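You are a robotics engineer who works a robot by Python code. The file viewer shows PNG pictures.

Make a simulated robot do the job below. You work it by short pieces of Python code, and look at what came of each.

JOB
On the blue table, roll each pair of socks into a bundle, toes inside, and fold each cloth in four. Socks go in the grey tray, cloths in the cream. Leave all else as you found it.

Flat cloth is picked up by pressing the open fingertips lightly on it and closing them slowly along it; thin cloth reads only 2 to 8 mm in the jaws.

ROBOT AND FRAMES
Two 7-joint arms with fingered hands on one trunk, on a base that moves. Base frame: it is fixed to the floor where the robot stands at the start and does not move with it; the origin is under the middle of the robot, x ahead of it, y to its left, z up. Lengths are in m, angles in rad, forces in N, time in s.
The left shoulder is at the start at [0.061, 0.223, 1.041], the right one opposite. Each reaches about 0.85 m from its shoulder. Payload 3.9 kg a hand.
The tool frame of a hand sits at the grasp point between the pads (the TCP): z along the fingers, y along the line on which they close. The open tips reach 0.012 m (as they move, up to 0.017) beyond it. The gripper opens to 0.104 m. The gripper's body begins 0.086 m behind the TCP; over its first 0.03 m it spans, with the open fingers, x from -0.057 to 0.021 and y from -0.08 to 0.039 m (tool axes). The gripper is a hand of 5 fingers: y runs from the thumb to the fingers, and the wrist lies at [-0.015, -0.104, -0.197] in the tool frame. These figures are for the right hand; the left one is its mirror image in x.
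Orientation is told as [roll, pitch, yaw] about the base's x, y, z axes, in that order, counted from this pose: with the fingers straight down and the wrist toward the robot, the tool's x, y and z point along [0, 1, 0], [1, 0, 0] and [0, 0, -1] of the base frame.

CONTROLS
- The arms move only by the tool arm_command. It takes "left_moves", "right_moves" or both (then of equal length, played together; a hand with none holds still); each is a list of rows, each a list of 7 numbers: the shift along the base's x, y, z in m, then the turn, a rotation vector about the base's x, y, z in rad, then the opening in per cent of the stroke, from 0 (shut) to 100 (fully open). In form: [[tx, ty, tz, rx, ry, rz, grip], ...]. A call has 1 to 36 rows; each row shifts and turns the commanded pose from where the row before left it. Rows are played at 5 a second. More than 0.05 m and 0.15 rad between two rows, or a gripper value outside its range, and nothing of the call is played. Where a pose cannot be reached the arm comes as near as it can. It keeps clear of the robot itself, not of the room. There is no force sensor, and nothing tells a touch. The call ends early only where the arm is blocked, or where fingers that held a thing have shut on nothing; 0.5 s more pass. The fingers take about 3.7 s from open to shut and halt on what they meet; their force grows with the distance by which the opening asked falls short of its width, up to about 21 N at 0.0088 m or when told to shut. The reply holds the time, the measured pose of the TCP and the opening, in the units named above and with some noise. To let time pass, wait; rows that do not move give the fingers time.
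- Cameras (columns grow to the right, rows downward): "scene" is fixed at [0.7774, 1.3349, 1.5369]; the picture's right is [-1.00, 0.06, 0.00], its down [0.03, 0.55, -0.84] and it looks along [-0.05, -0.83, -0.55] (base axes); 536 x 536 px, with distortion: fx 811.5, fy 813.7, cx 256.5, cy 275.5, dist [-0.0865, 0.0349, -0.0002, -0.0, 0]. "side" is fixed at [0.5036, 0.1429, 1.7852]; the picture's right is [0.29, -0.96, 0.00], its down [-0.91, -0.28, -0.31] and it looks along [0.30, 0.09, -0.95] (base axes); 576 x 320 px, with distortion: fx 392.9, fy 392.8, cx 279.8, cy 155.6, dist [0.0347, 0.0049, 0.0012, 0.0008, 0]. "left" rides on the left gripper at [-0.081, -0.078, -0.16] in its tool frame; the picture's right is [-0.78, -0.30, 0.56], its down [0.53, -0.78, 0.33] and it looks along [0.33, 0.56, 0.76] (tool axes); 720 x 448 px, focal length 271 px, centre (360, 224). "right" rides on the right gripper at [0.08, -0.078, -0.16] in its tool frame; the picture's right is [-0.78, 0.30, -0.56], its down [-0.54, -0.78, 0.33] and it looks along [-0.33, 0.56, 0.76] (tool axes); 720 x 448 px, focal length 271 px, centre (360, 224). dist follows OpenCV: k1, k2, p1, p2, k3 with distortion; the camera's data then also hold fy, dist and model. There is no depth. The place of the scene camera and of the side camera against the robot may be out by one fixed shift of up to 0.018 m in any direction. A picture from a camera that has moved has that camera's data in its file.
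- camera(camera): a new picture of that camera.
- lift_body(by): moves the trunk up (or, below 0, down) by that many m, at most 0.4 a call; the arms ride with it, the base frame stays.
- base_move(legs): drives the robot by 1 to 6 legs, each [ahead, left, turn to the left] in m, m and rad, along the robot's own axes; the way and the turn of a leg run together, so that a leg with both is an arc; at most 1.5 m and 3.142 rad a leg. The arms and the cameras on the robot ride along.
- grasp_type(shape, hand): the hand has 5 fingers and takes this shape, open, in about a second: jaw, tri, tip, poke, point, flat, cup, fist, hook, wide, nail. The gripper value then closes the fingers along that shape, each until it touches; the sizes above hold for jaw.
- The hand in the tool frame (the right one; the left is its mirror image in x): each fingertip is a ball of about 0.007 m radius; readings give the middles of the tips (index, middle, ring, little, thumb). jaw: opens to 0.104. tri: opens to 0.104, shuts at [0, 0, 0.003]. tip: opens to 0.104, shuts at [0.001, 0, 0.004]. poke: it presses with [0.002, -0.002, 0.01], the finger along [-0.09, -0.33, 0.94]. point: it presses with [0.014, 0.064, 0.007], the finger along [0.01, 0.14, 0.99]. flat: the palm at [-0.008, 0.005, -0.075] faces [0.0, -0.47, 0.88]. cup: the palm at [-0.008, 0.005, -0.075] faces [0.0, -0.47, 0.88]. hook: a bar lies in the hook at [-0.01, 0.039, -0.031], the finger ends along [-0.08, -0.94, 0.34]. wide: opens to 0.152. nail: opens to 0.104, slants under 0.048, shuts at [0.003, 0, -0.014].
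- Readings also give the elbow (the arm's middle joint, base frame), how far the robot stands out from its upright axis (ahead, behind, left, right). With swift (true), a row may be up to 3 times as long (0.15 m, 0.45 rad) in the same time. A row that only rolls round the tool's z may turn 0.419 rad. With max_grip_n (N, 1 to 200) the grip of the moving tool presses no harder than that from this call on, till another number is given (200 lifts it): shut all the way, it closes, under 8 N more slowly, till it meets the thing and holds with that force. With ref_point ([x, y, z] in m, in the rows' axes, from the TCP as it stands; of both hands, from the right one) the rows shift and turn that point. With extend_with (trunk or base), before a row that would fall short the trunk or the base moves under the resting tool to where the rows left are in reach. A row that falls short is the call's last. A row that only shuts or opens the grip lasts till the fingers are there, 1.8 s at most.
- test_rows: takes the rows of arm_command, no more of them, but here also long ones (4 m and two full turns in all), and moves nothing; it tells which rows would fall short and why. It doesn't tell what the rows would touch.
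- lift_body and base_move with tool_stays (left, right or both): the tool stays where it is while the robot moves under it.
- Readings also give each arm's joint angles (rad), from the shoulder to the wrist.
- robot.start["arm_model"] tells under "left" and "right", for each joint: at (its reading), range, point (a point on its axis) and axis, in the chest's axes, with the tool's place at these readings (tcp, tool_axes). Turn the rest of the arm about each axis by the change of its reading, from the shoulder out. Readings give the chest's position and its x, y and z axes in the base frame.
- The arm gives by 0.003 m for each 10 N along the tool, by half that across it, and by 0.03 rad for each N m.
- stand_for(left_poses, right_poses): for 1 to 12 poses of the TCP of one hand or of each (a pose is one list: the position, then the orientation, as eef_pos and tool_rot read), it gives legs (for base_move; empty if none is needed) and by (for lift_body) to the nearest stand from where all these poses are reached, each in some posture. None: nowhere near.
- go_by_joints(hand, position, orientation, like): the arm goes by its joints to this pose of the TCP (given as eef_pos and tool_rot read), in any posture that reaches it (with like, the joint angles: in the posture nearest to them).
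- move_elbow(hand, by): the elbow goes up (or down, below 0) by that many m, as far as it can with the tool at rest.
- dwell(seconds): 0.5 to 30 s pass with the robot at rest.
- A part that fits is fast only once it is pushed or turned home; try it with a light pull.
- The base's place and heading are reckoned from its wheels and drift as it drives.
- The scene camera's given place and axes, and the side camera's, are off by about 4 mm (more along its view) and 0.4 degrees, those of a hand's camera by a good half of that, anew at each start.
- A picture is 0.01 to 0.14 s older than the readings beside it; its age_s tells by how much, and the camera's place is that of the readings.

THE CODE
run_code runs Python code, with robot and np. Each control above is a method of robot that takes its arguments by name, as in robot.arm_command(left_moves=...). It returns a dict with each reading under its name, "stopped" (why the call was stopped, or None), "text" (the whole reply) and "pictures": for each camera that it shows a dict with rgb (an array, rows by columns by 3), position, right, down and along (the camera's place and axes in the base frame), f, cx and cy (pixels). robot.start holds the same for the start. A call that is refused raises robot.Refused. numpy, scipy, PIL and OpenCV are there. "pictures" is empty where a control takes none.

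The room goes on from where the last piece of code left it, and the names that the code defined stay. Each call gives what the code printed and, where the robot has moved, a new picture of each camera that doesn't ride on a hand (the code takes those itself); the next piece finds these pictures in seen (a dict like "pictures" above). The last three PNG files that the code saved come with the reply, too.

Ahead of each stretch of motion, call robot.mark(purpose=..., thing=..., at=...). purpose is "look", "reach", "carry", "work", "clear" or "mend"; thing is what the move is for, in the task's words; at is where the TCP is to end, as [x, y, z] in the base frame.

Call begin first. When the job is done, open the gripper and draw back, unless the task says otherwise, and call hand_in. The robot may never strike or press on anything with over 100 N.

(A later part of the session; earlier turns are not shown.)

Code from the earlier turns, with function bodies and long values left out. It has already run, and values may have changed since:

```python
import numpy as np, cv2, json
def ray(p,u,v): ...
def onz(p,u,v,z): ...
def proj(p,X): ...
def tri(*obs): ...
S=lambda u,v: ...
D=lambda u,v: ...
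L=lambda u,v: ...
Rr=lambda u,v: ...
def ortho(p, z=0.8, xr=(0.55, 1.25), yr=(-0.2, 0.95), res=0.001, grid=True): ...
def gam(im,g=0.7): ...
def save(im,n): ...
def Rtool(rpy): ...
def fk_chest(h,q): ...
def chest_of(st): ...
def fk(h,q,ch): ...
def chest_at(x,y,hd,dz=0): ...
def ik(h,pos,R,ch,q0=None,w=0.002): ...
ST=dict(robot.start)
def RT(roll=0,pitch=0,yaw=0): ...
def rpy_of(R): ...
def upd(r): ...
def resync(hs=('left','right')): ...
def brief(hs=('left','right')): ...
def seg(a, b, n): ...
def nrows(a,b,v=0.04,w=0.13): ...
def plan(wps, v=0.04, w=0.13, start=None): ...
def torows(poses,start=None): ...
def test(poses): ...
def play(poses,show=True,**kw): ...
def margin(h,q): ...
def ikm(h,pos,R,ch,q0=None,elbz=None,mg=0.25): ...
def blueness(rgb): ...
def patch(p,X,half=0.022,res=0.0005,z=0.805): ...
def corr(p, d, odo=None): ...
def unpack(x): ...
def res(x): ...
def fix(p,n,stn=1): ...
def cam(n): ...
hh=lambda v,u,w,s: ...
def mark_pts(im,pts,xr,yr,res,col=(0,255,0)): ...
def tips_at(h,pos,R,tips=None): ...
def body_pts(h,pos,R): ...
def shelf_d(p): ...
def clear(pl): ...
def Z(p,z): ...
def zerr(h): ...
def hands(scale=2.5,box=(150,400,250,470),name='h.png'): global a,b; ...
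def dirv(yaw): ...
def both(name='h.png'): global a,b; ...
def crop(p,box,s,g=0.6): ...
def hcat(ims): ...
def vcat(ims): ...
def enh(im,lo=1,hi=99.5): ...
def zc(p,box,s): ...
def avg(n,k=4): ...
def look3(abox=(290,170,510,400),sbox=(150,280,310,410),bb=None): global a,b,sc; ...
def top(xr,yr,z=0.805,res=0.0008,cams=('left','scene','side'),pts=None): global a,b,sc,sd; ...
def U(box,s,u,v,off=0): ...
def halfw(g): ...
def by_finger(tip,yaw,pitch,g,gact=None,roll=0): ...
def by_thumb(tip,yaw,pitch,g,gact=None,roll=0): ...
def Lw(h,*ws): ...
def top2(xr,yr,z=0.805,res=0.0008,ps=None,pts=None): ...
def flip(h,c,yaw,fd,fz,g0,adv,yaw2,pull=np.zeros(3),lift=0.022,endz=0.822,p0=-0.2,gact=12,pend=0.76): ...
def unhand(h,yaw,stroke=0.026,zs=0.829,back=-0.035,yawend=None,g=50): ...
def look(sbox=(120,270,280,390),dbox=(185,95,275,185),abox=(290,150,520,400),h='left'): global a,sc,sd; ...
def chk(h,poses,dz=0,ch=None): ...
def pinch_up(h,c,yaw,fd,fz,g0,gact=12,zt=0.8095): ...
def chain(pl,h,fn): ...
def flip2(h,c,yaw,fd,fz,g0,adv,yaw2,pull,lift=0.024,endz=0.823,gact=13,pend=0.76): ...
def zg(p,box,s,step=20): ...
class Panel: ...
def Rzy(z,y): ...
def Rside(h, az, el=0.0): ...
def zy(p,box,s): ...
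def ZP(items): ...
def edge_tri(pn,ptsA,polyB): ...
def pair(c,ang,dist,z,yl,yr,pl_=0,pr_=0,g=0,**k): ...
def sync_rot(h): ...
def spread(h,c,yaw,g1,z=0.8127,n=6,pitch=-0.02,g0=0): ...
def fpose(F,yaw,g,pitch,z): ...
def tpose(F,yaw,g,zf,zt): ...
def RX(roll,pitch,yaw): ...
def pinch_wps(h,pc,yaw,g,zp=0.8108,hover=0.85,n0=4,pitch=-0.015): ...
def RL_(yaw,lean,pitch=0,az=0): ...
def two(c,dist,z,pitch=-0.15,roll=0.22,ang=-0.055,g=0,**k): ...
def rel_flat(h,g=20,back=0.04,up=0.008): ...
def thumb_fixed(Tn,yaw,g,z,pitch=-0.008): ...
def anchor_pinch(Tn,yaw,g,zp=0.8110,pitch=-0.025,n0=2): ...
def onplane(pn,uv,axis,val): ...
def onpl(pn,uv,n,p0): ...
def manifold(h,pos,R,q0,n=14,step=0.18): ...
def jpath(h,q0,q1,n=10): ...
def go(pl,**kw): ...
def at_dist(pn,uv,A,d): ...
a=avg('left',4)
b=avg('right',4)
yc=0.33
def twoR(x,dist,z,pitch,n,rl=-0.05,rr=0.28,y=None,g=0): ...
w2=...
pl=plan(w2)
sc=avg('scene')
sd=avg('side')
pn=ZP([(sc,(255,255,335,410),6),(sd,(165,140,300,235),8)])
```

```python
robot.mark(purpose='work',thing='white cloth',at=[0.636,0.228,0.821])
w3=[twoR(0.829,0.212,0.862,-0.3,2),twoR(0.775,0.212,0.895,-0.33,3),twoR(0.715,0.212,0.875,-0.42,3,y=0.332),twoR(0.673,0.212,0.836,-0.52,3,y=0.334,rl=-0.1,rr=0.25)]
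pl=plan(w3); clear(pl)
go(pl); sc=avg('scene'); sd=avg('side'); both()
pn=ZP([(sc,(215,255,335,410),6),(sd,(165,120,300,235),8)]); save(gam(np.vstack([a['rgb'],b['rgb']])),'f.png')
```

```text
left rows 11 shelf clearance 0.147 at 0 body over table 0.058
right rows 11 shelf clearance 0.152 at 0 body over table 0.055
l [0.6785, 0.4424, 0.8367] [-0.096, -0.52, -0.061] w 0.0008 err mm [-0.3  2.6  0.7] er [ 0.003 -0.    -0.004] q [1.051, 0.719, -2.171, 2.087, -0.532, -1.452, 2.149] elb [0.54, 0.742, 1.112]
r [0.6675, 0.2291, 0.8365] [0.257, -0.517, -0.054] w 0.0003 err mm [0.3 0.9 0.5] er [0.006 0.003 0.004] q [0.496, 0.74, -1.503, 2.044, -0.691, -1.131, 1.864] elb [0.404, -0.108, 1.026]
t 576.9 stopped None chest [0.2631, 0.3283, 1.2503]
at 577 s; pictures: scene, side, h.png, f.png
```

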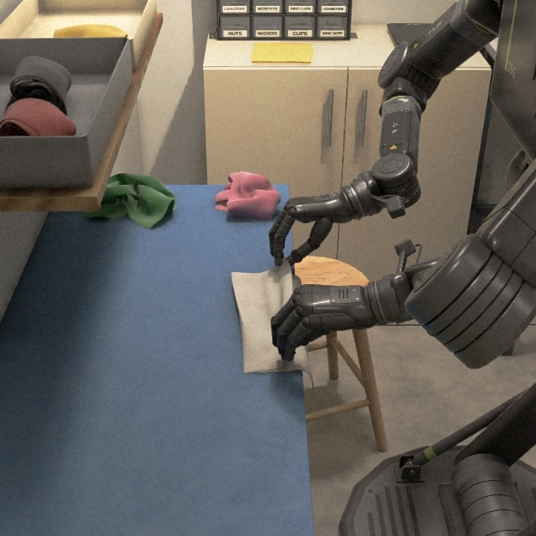

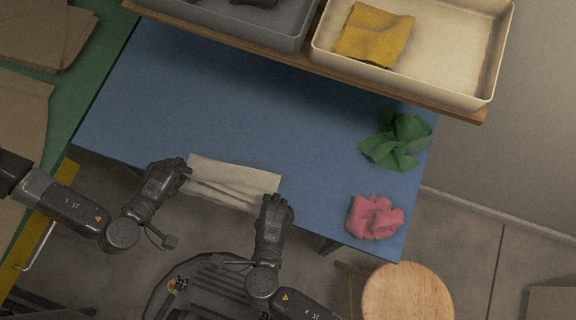

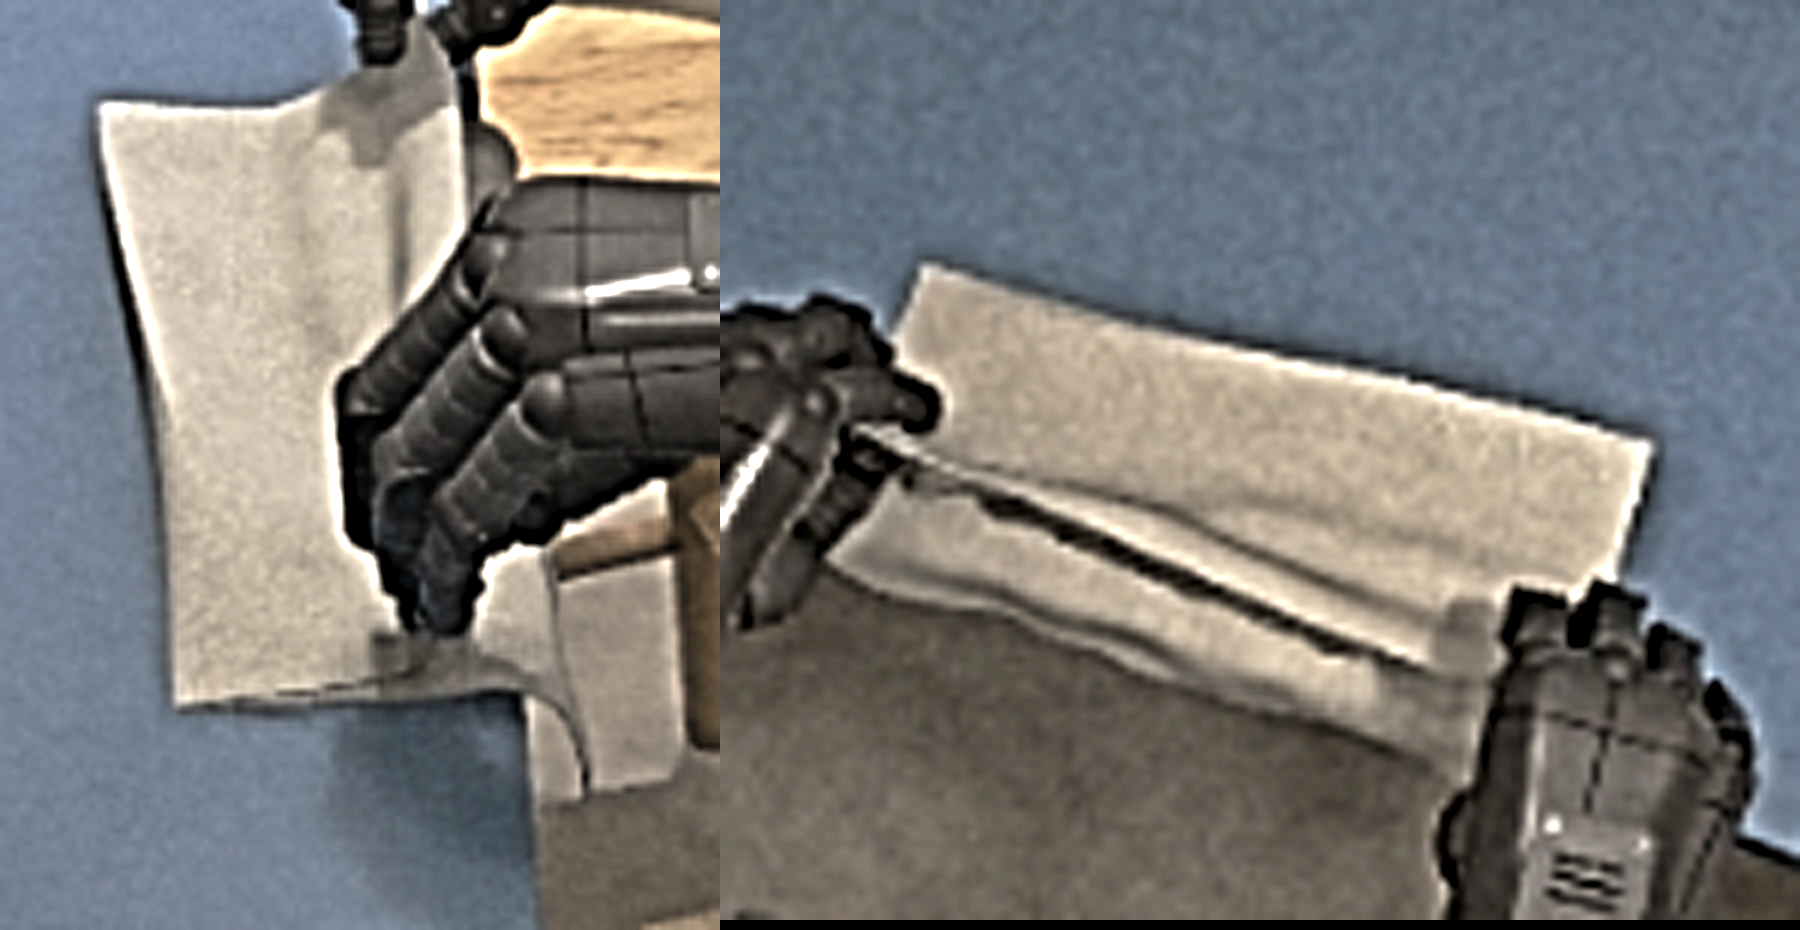

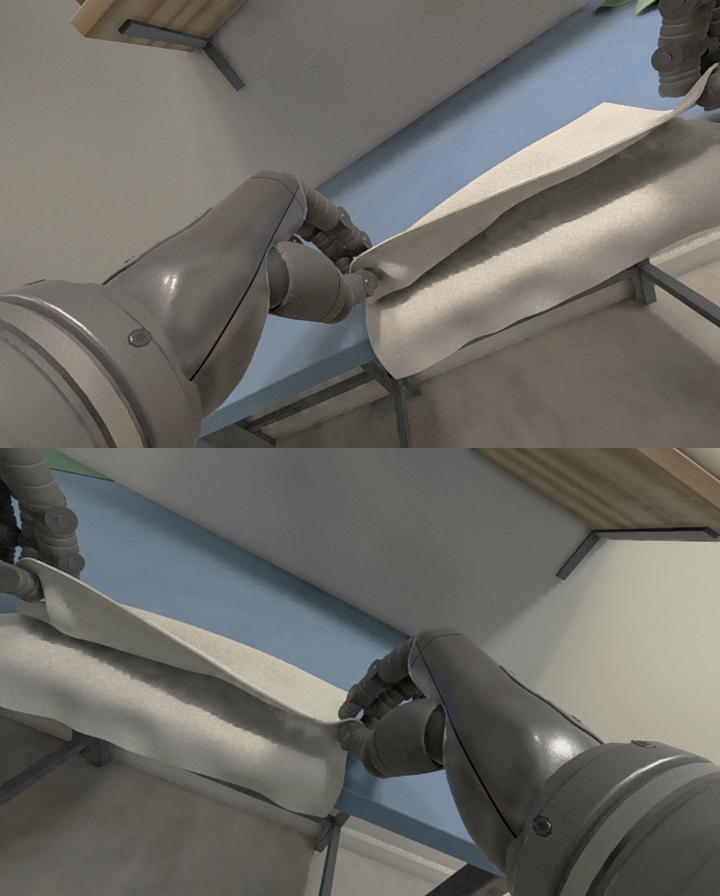

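```python
print('left corner',pn.tri((586,797),(828,560)))
print('fold L',pn.tri((175,703),(925,267)),'fold R',pn.tri((100,103),(1652,443)))
print('fold mid',pn.z((1280,355),0.806))
pn2=ZP([(a,(330,230,500,400),4),(b,(230,230,400,400),4),(sc,(270,330,330,410),6)])
```

```text
left corner (array([0.6441, 0.4649, 0.7721]), [0.0001, 0.0001])
fold L (array([0.7406, 0.4612, 0.8022]), [0.0007, 0.0007]) fold R (array([0.751 , 0.2167, 0.8104]), [0.0004, 0.0004])
fold mid [0.7445 0.3402 0.806 ]
at 577 s; pictures: h.png
```

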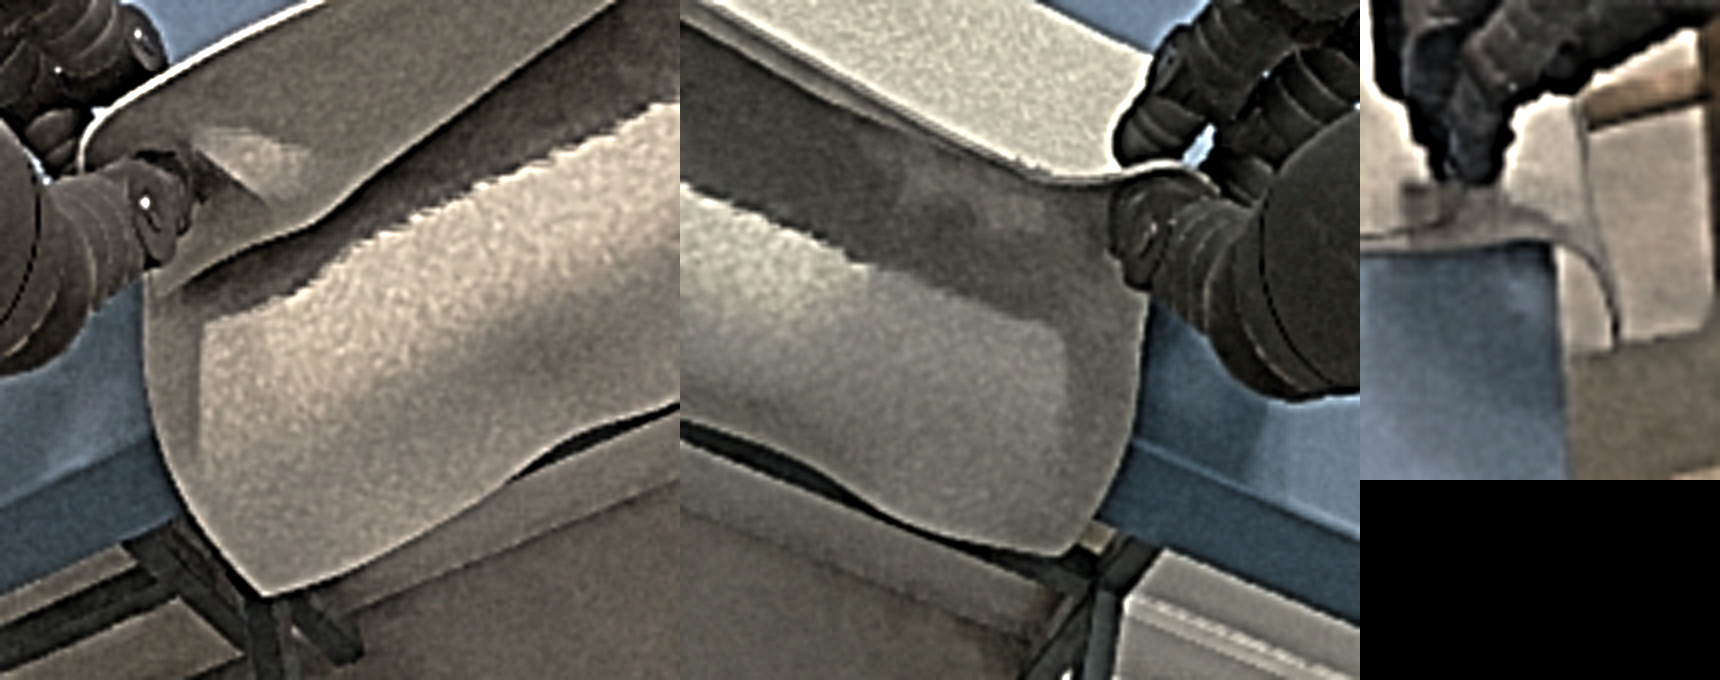

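```python
print('Lc',pn2.tri((266,594),(1617,350)))
for x_ in (0.628,0.635): print(x_,onpl(pn2,(1060,553),(1,0,0),(x_,0,0)))
print(pn2.z((1135,440),0.8005), pn2.z((152,445),0.8005))
```

```text
Lc (array([0.6436, 0.4632, 0.7696]), [0.0001, 0.0001])
0.628 [0.628  0.2243 0.7905]
0.635 [0.635  0.2212 0.7803]
[0.6457 0.2173 0.8005] [0.6564 0.4655 0.8005]
at 577 s; pictures: none, as the robot has not moved
```

```python
robot.mark(purpose='work',thing='white cloth',at=[0.629,0.23,0.819])
wf={'left':((0.640,0.441,0.819),RT(-0.12,-0.58,-0.055),0),'right':((0.629,0.230,0.819),RT(0.24,-0.58,-0.055),0),'n':3}
go(plan([wf]))
sd=avg('side'); sc=avg('scene'); both()
pn=ZP([(sc,(215,255,335,410),6),(sd,(165,120,300,235),8)]); save(gam(np.vstack([a['rgb'],b['rgb']])),'f.png')
```

```text
l [0.6393, 0.4439, 0.82] [-0.117, -0.583, -0.059] w 0.0008 err mm [-0.7  2.9  1. ] er [ 0.002 -0.003 -0.002] q [0.888, 0.726, -2.164, 2.07, -0.737, -1.529, 2.168] elb [0.514, 0.745, 1.08]
r [0.6296, 0.2308, 0.8192] [0.244, -0.581, -0.058] w 0.0003 err mm [0.6 0.8 0.2] er [ 0.003 -0.001 -0.001] q [0.403, 0.728, -1.571, 2.021, -0.902, -1.206, 1.943] elb [0.383, -0.104, 1.013]
t 578.1 stopped None chest [0.2624, 0.3283, 1.2501]
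at 580 s; pictures: scene, side, h.png, f.png
```

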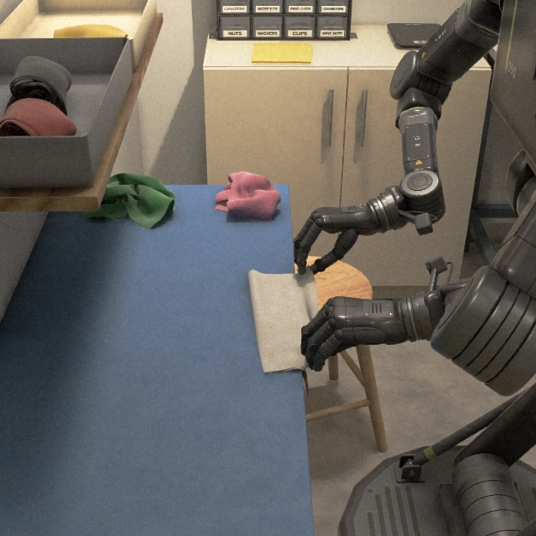

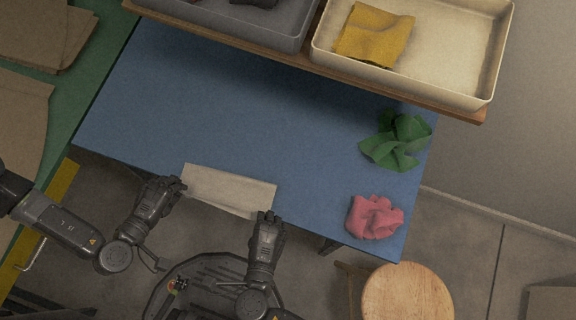

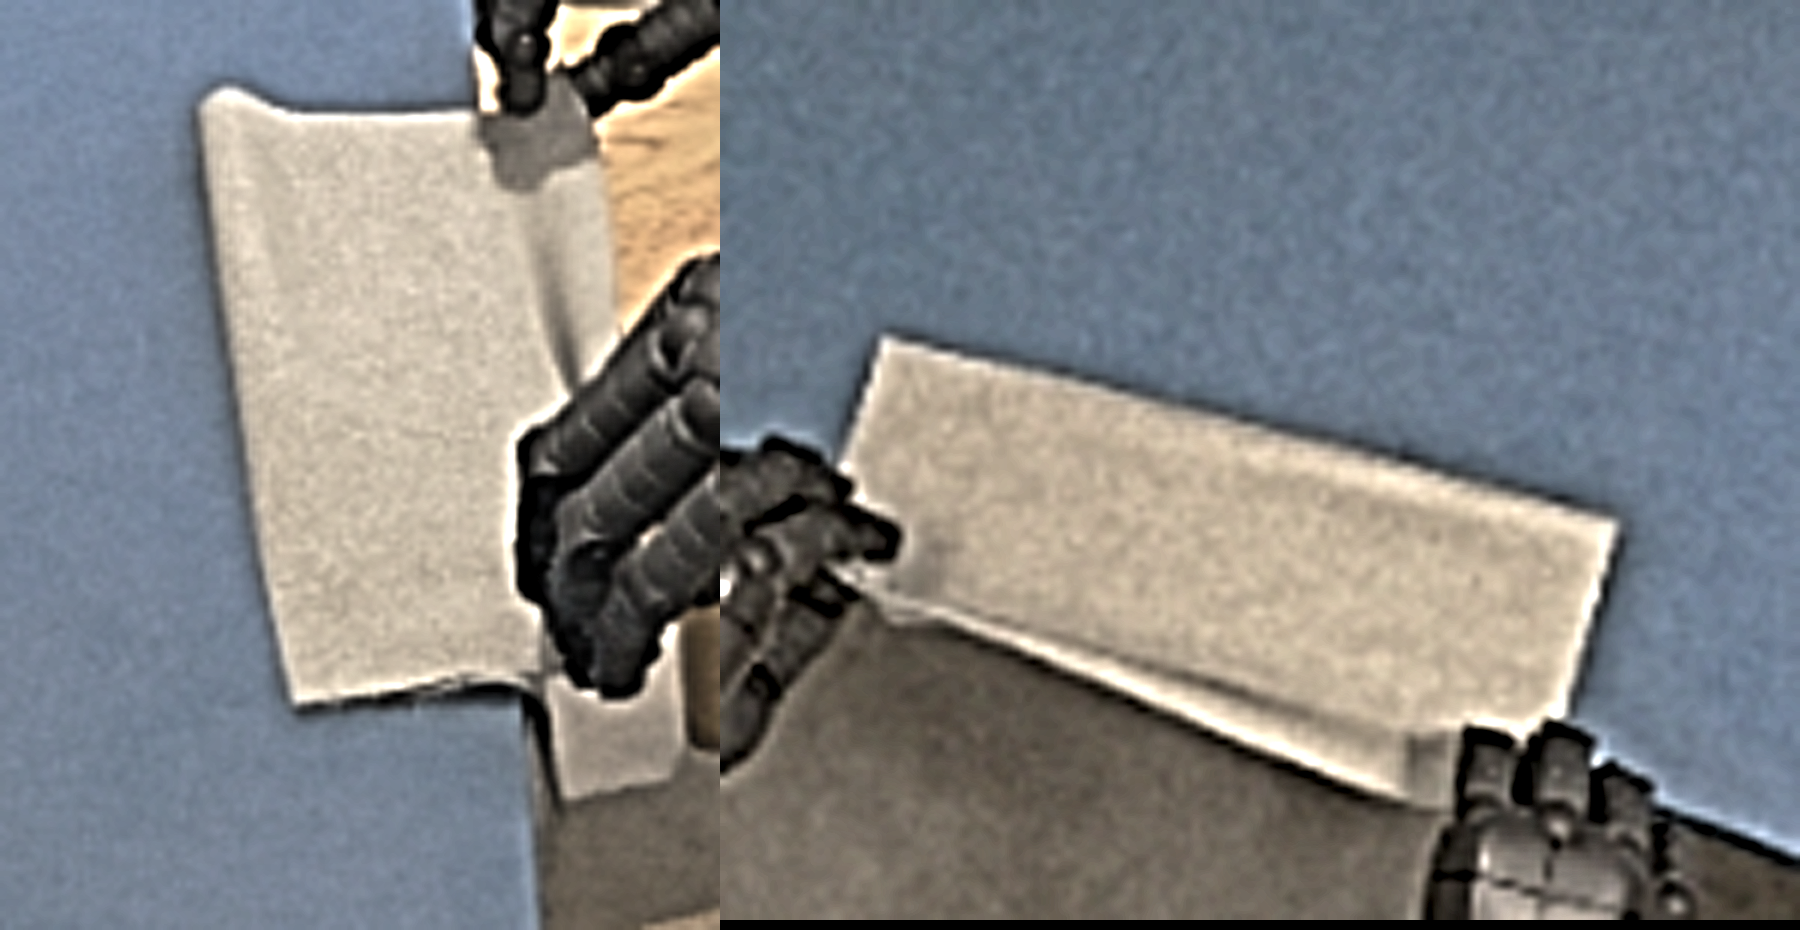

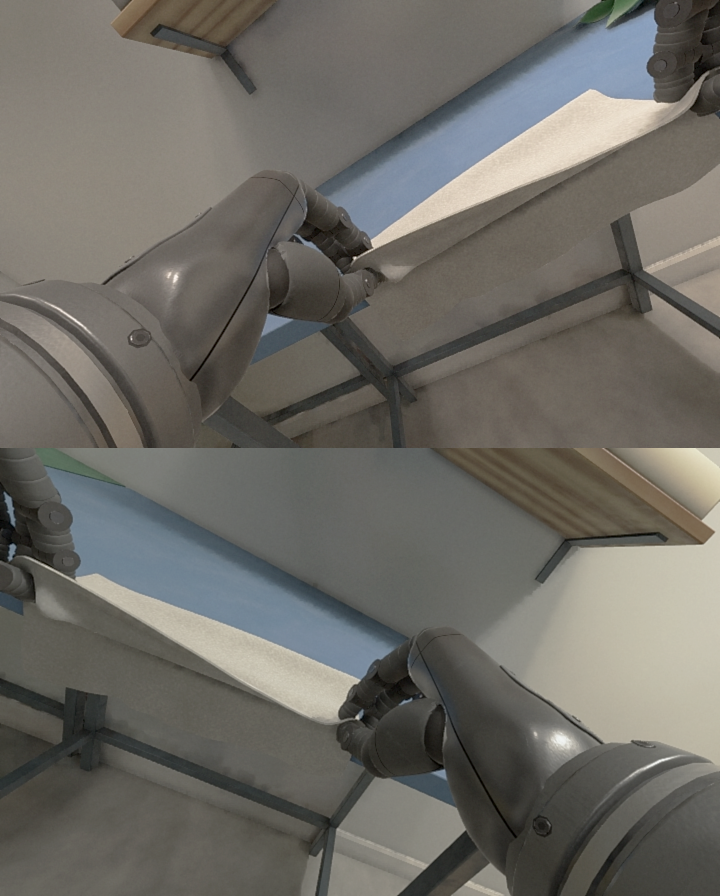

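```python
print('fold L',pn.tri((295,705),(885,338)),'fold R',pn.tri((203,103),(1617,523)))
a=avg('left',4); b=avg('right',4)
pn2=ZP([(b,(0,90,400,400),2),(a,(300,60,720,400),2),(sc,(280,340,330,420),5)])
```

```text
fold L (array([0.7133, 0.4645, 0.8033]), [0.0001, 0.0001]) fold R (array([0.7228, 0.2195, 0.8112]), [0.0005, 0.0005])
at 580 s; pictures: h.png
```

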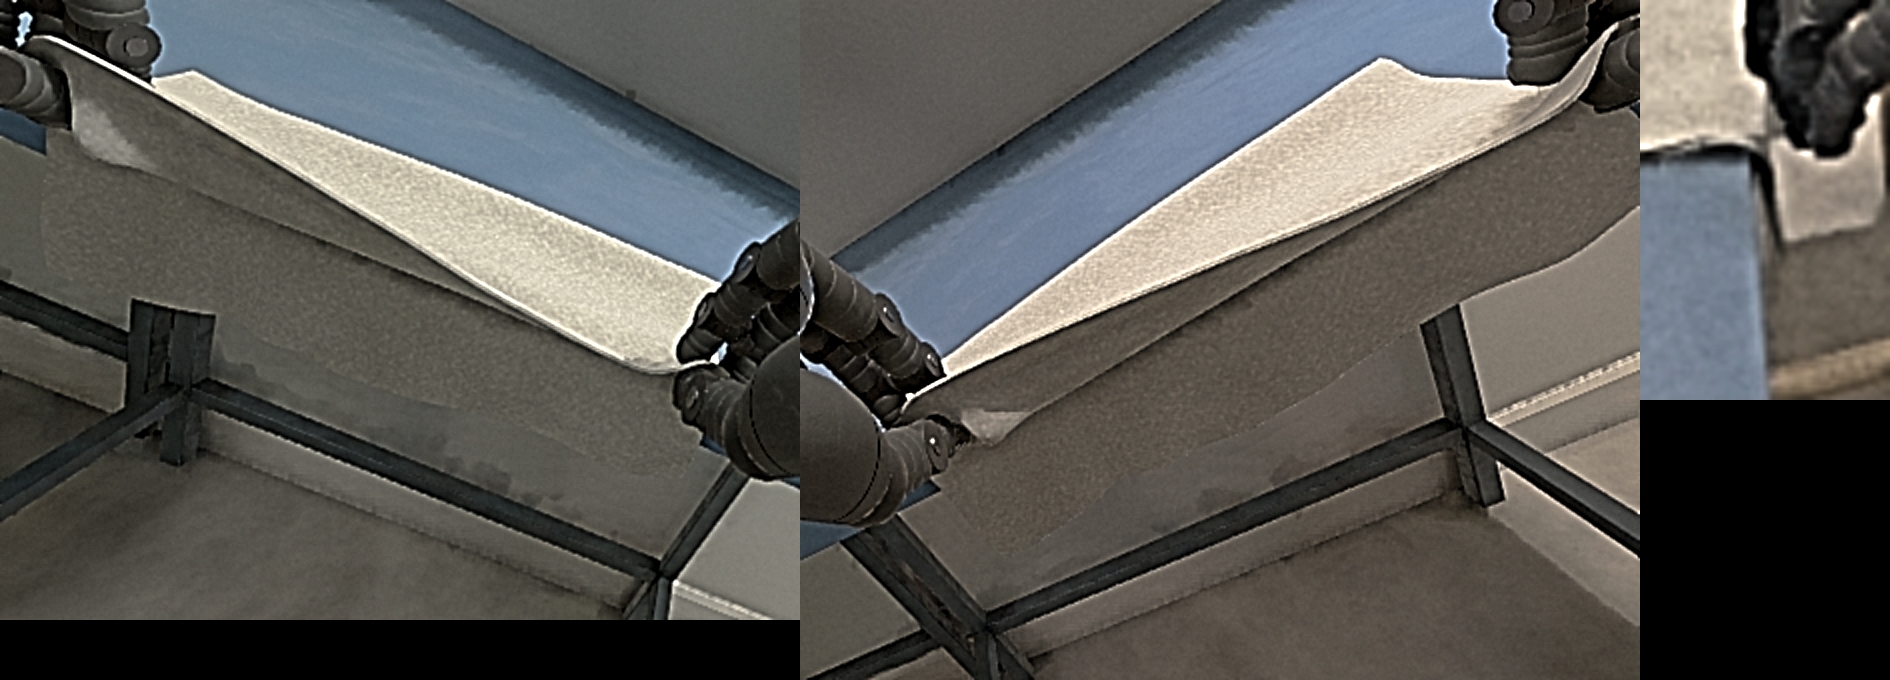

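```python
robot.mark(purpose='mend',thing='white cloth',at=[0.86,0.225,0.893])
w4=[twoR(0.68,0.212,0.87,-0.45,2,y=0.335),twoR(0.75,0.212,0.905,-0.33,3,y=0.333),twoR(0.82,0.212,0.90,-0.27,3,y=0.331),twoR(0.866,0.212,0.888,-0.27,3,y=0.329)]
pl=plan(w4); clear(pl)
go(pl); sc=avg('scene'); sd=avg('side')
pn=ZP([(sc,(150,235,335,410),5),(sd,(165,110,300,235),7)])
```

```text
left rows 11 shelf clearance 0.114 at 10 body over table 0.067
right rows 11 shelf clearance 0.119 at 10 body over table 0.063
l [0.8709, 0.4371, 0.8873] [-0.047, -0.274, -0.063] w 0.0008 err mm [-0.9  2.3 -0.7] er [ 0.003 -0.004 -0.007] q [1.354, 0.621, -1.908, 1.649, 0.262, -0.908, 1.714] elb [0.59, 0.712, 1.183]
r [0.8613, 0.2238, 0.8877] [0.279, -0.269, -0.058] w 0.0003 err mm [ 1.1  0.6 -0.3] er [-0.001  0.001 -0.003] q [0.965, 0.581, -1.375, 1.604, 0.218, -0.834, 1.466] elb [0.52, -0.071, 1.09]
t 583.2 stopped None chest [0.2653, 0.3283, 1.2493]
at 583 s; pictures: scene, side, h.png
```

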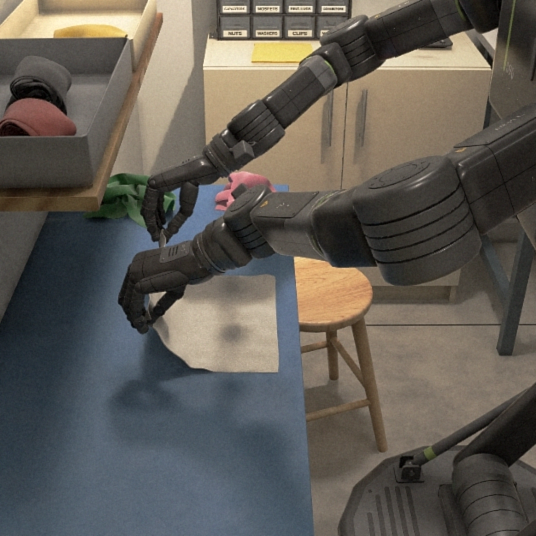

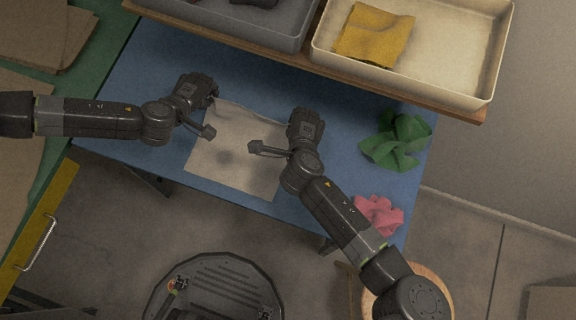

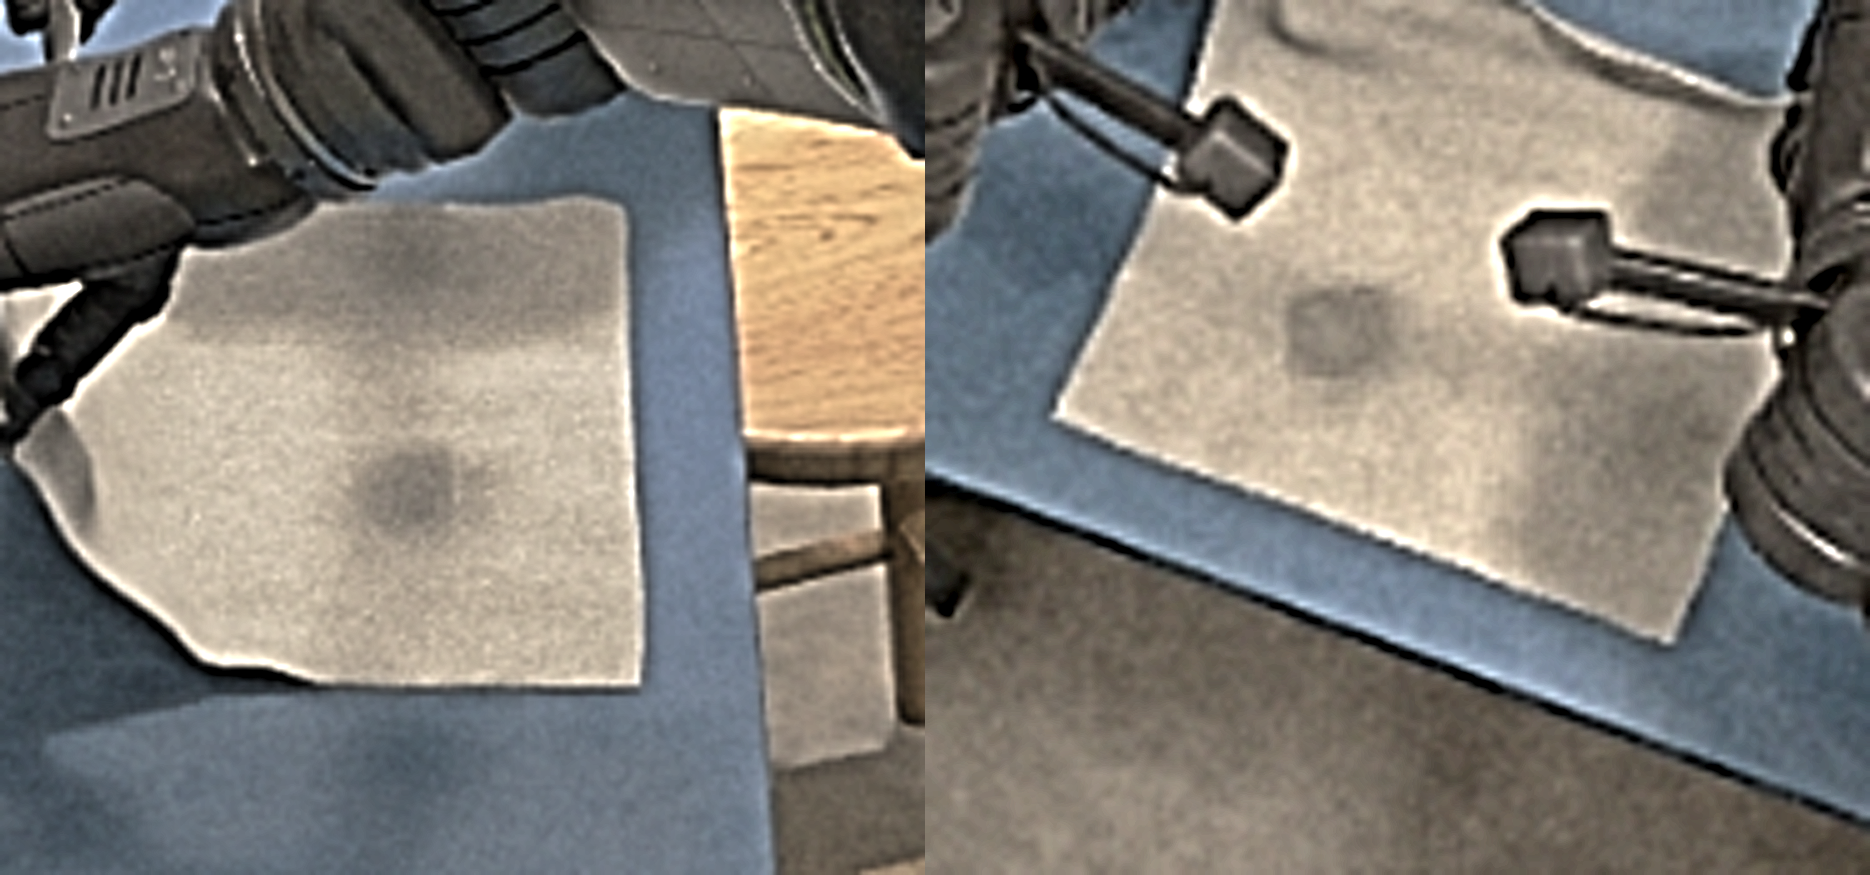

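```python
print(pn.tri((641,686),(1053,415)),pn.tri((626,205),(1673,646)))
```

```text
(array([0.6939, 0.4637, 0.8023]), [0.0002, 0.0002]) (array([0.6794, 0.2199, 0.8024]), [0.0005, 0.0005])
at 583 s; pictures: none, as the robot has not moved
```

```python
robot.mark(purpose='work',thing='white cloth',at=[0.70,0.231,0.821])
w5=[twoR(0.825,0.211,0.897,-0.3,2,y=0.331),twoR(0.775,0.211,0.893,-0.36,2,y=0.333),twoR(0.737,0.211,0.868,-0.45,2,y=0.335),twoR(0.715,0.211,0.838,-0.53,2,y=0.337,rl=-0.1,rr=0.25),twoR(0.708,0.211,0.823,-0.58,2,y=0.337,rl=-0.12,rr=0.24)]
pl=plan(w5); clear(pl)
go(pl); sc=avg('scene'); sd=avg('side'); both()
pn=ZP([(sc,(160,235,315,410),5),(sd,(165,100,300,225),7)]); save(gam(np.vstack([a['rgb'],b['rgb']])),'f.png')
```

```text
left rows 10 shelf clearance 0.120 at 0 body over table 0.044
right rows 10 shelf clearance 0.124 at 0 body over table 0.041
l [0.7127, 0.4451, 0.823] [-0.113, -0.581, -0.065] w 0.0008 err mm [-1.1  2.8  0. ] er [ 0.006 -0.001 -0.006] q [0.96, 0.74, -2.049, 1.95, -0.632, -1.321, 2.161] elb [0.525, 0.747, 1.097]
r [0.7028, 0.2328, 0.8236] [0.248, -0.579, -0.059] w 0.0003 err mm [0.6 1.1 0.6] er [0.007 0.001 0.   ] q [0.483, 0.672, -1.449, 1.899, -0.759, -1.061, 1.894] elb [0.409, -0.091, 1.013]
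t 585.5 stopped None chest [0.2632, 0.3285, 1.2502]
at 586 s; pictures: scene, side, h.png, f.png
```

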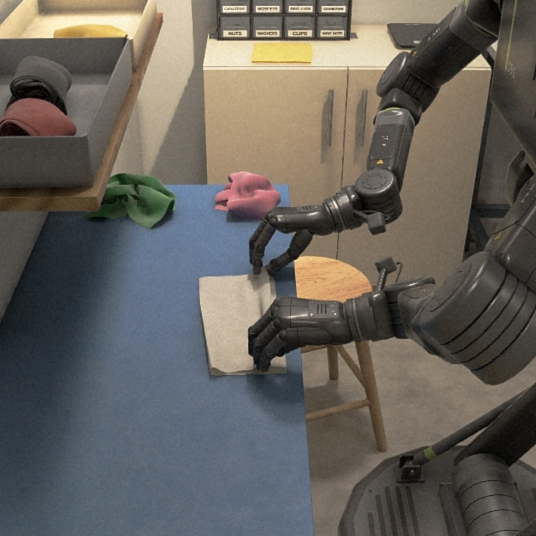

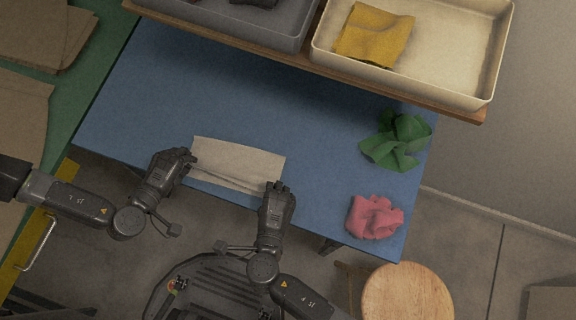

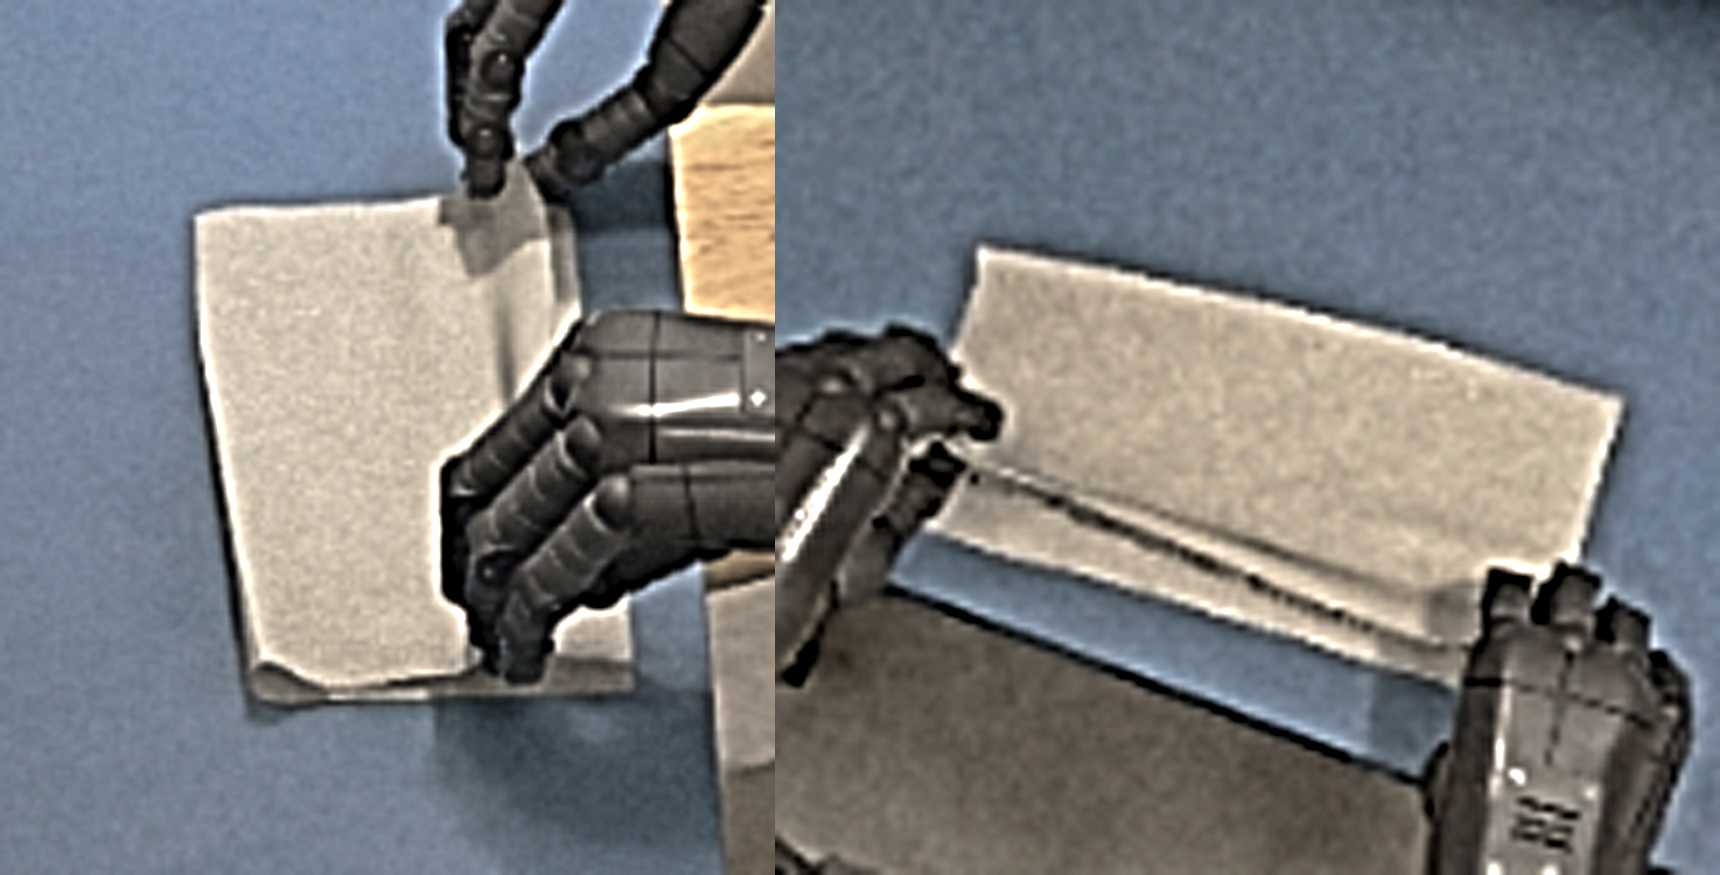

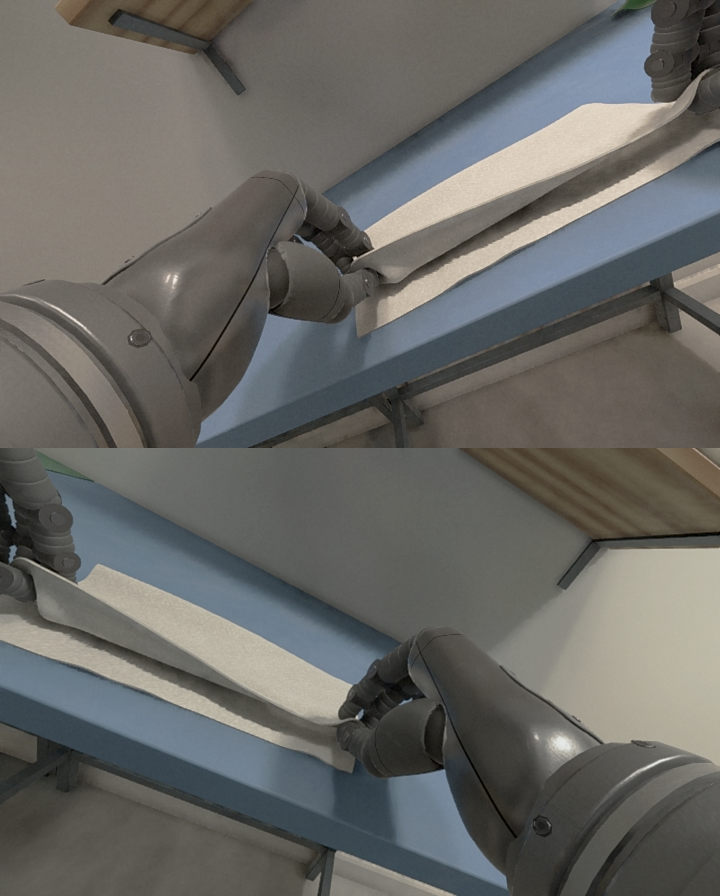

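```python
print('BL',pn.z((633,692),0.802),'BR',pn.z((572,208),0.802))
print('FL',pn.tri((248,680),(980,247)),'FR',pn.tri((195,215),(1622,402)))
pn2=ZP([(a,(320,220,450,350),6),(b,(270,220,400,350),6)])
```

```text
BL [0.6822 0.4666 0.802 ] BR [0.6812 0.2208 0.802 ]
FL (array([0.7883, 0.4671, 0.8112]), [0.001, 0.001]) FR (array([0.8037, 0.2201, 0.8027]), [0.0016, 0.0016])
at 586 s; pictures: h.png
```

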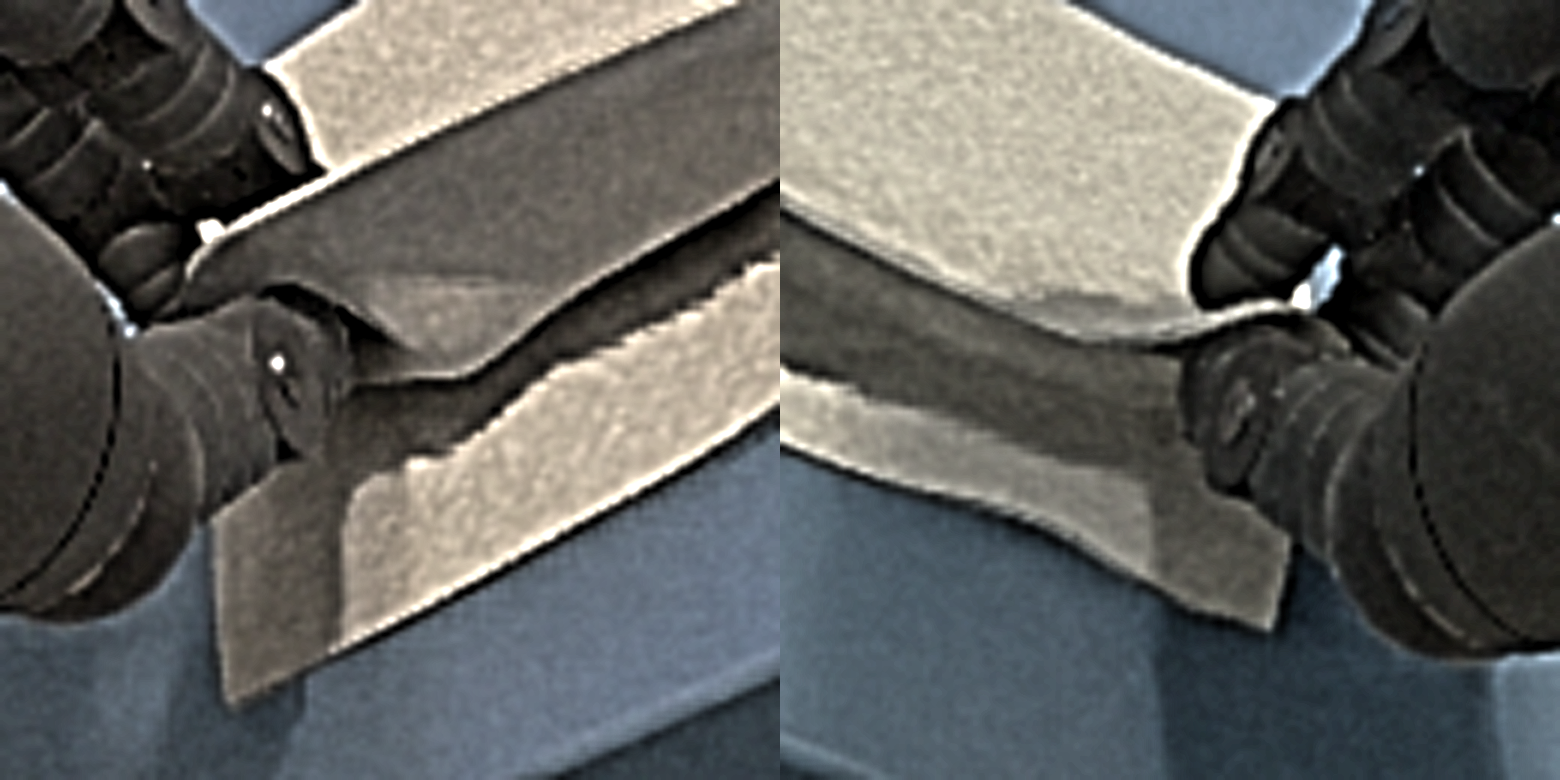

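```python
robot.mark(purpose='clear',thing='white cloth',at=[0.65,0.233,0.83])
L=rel_flat('left'); Rr_=rel_flat('right')
wps=[{'left':L[0],'right':Rr_[0],'n':5},{'left':L[1],'right':Rr_[1],'n':3}]
pl=plan(wps); go(pl)
sc=avg('scene'); sd=avg('side')
pn=ZP([(sc,(160,235,315,410),5),(sd,(165,100,300,225),7)])
ch=chest_of(ST); print(ST['stands out'])
qs=[1.4,0.3,-1.0,1.0,1.8,-1.5,-0.6]
for roll in (0,-0.3,-0.5,-0.7):
    out=[]
    for pp in [(0.955,0.08,1.385),(0.955,-0.02,1.33),(0.955,-0.10,1.26),(0.955,0.02,1.17),(0.955,0.19,1.28)]:
        q,e,pts=ikm('right',np.array(pp),RT(roll,0,1.5),ch,q0=qs); out.append((round(float(e),3),round(float(q[3]),2),round(float(margin('right',q).min()),2)))
    print(roll,out)
```

```text
l [0.676, 0.4471, 0.8366] [-0.113, -0.581, -0.065] w 0.0197 err mm [-1.5  2.8 -0. ] er [ 0.006 -0.001 -0.006] q [0.939, 0.773, -2.082, 2.072, -0.67, -1.419, 2.124] elb [0.516, 0.756, 1.096]
r [0.6661, 0.2343, 0.837] [0.246, -0.578, -0.059] w 0.0219 err mm [0.2 0.6 0.4] er [ 0.005  0.002 -0.001] q [0.445, 0.71, -1.484, 2.021, -0.792, -1.15, 1.866] elb [0.396, -0.1, 1.015]
t 588.2 stopped None chest [0.2629, 0.3285, 1.2496]
[0.41, 0.32, 0.51, 0.49]
0 [(0.107, 0.13, 0.09), (0.109, 0.13, 0.09), (0.113, 0.13, 0.09), (0.062, 0.13, 0.09), (0.064, 0.13, 0.09)]
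-0.3 [(0.061, 0.13, 0.09), (0.062, 0.13, 0.09), (0.067, 0.13, 0.09), (0.015, 0.14, 0.1), (0.018, 0.13, 0.1)]
-0.5 [(0.03, 0.13, 0.1), (0.031, 0.13, 0.1), (0.037, 0.13, 0.1), (0.0, 0.62, 0.58), (0.0, 0.6, 0.57)]
-0.7 [(0.0, 0.3, 0.26), (0.001, 0.19, 0.16), (0.009, 0.14, 0.11), (0.0, 0.97, 0.77), (0.0, 0.98, 0.77)]
at 588 s; pictures: scene, side, h.png
```

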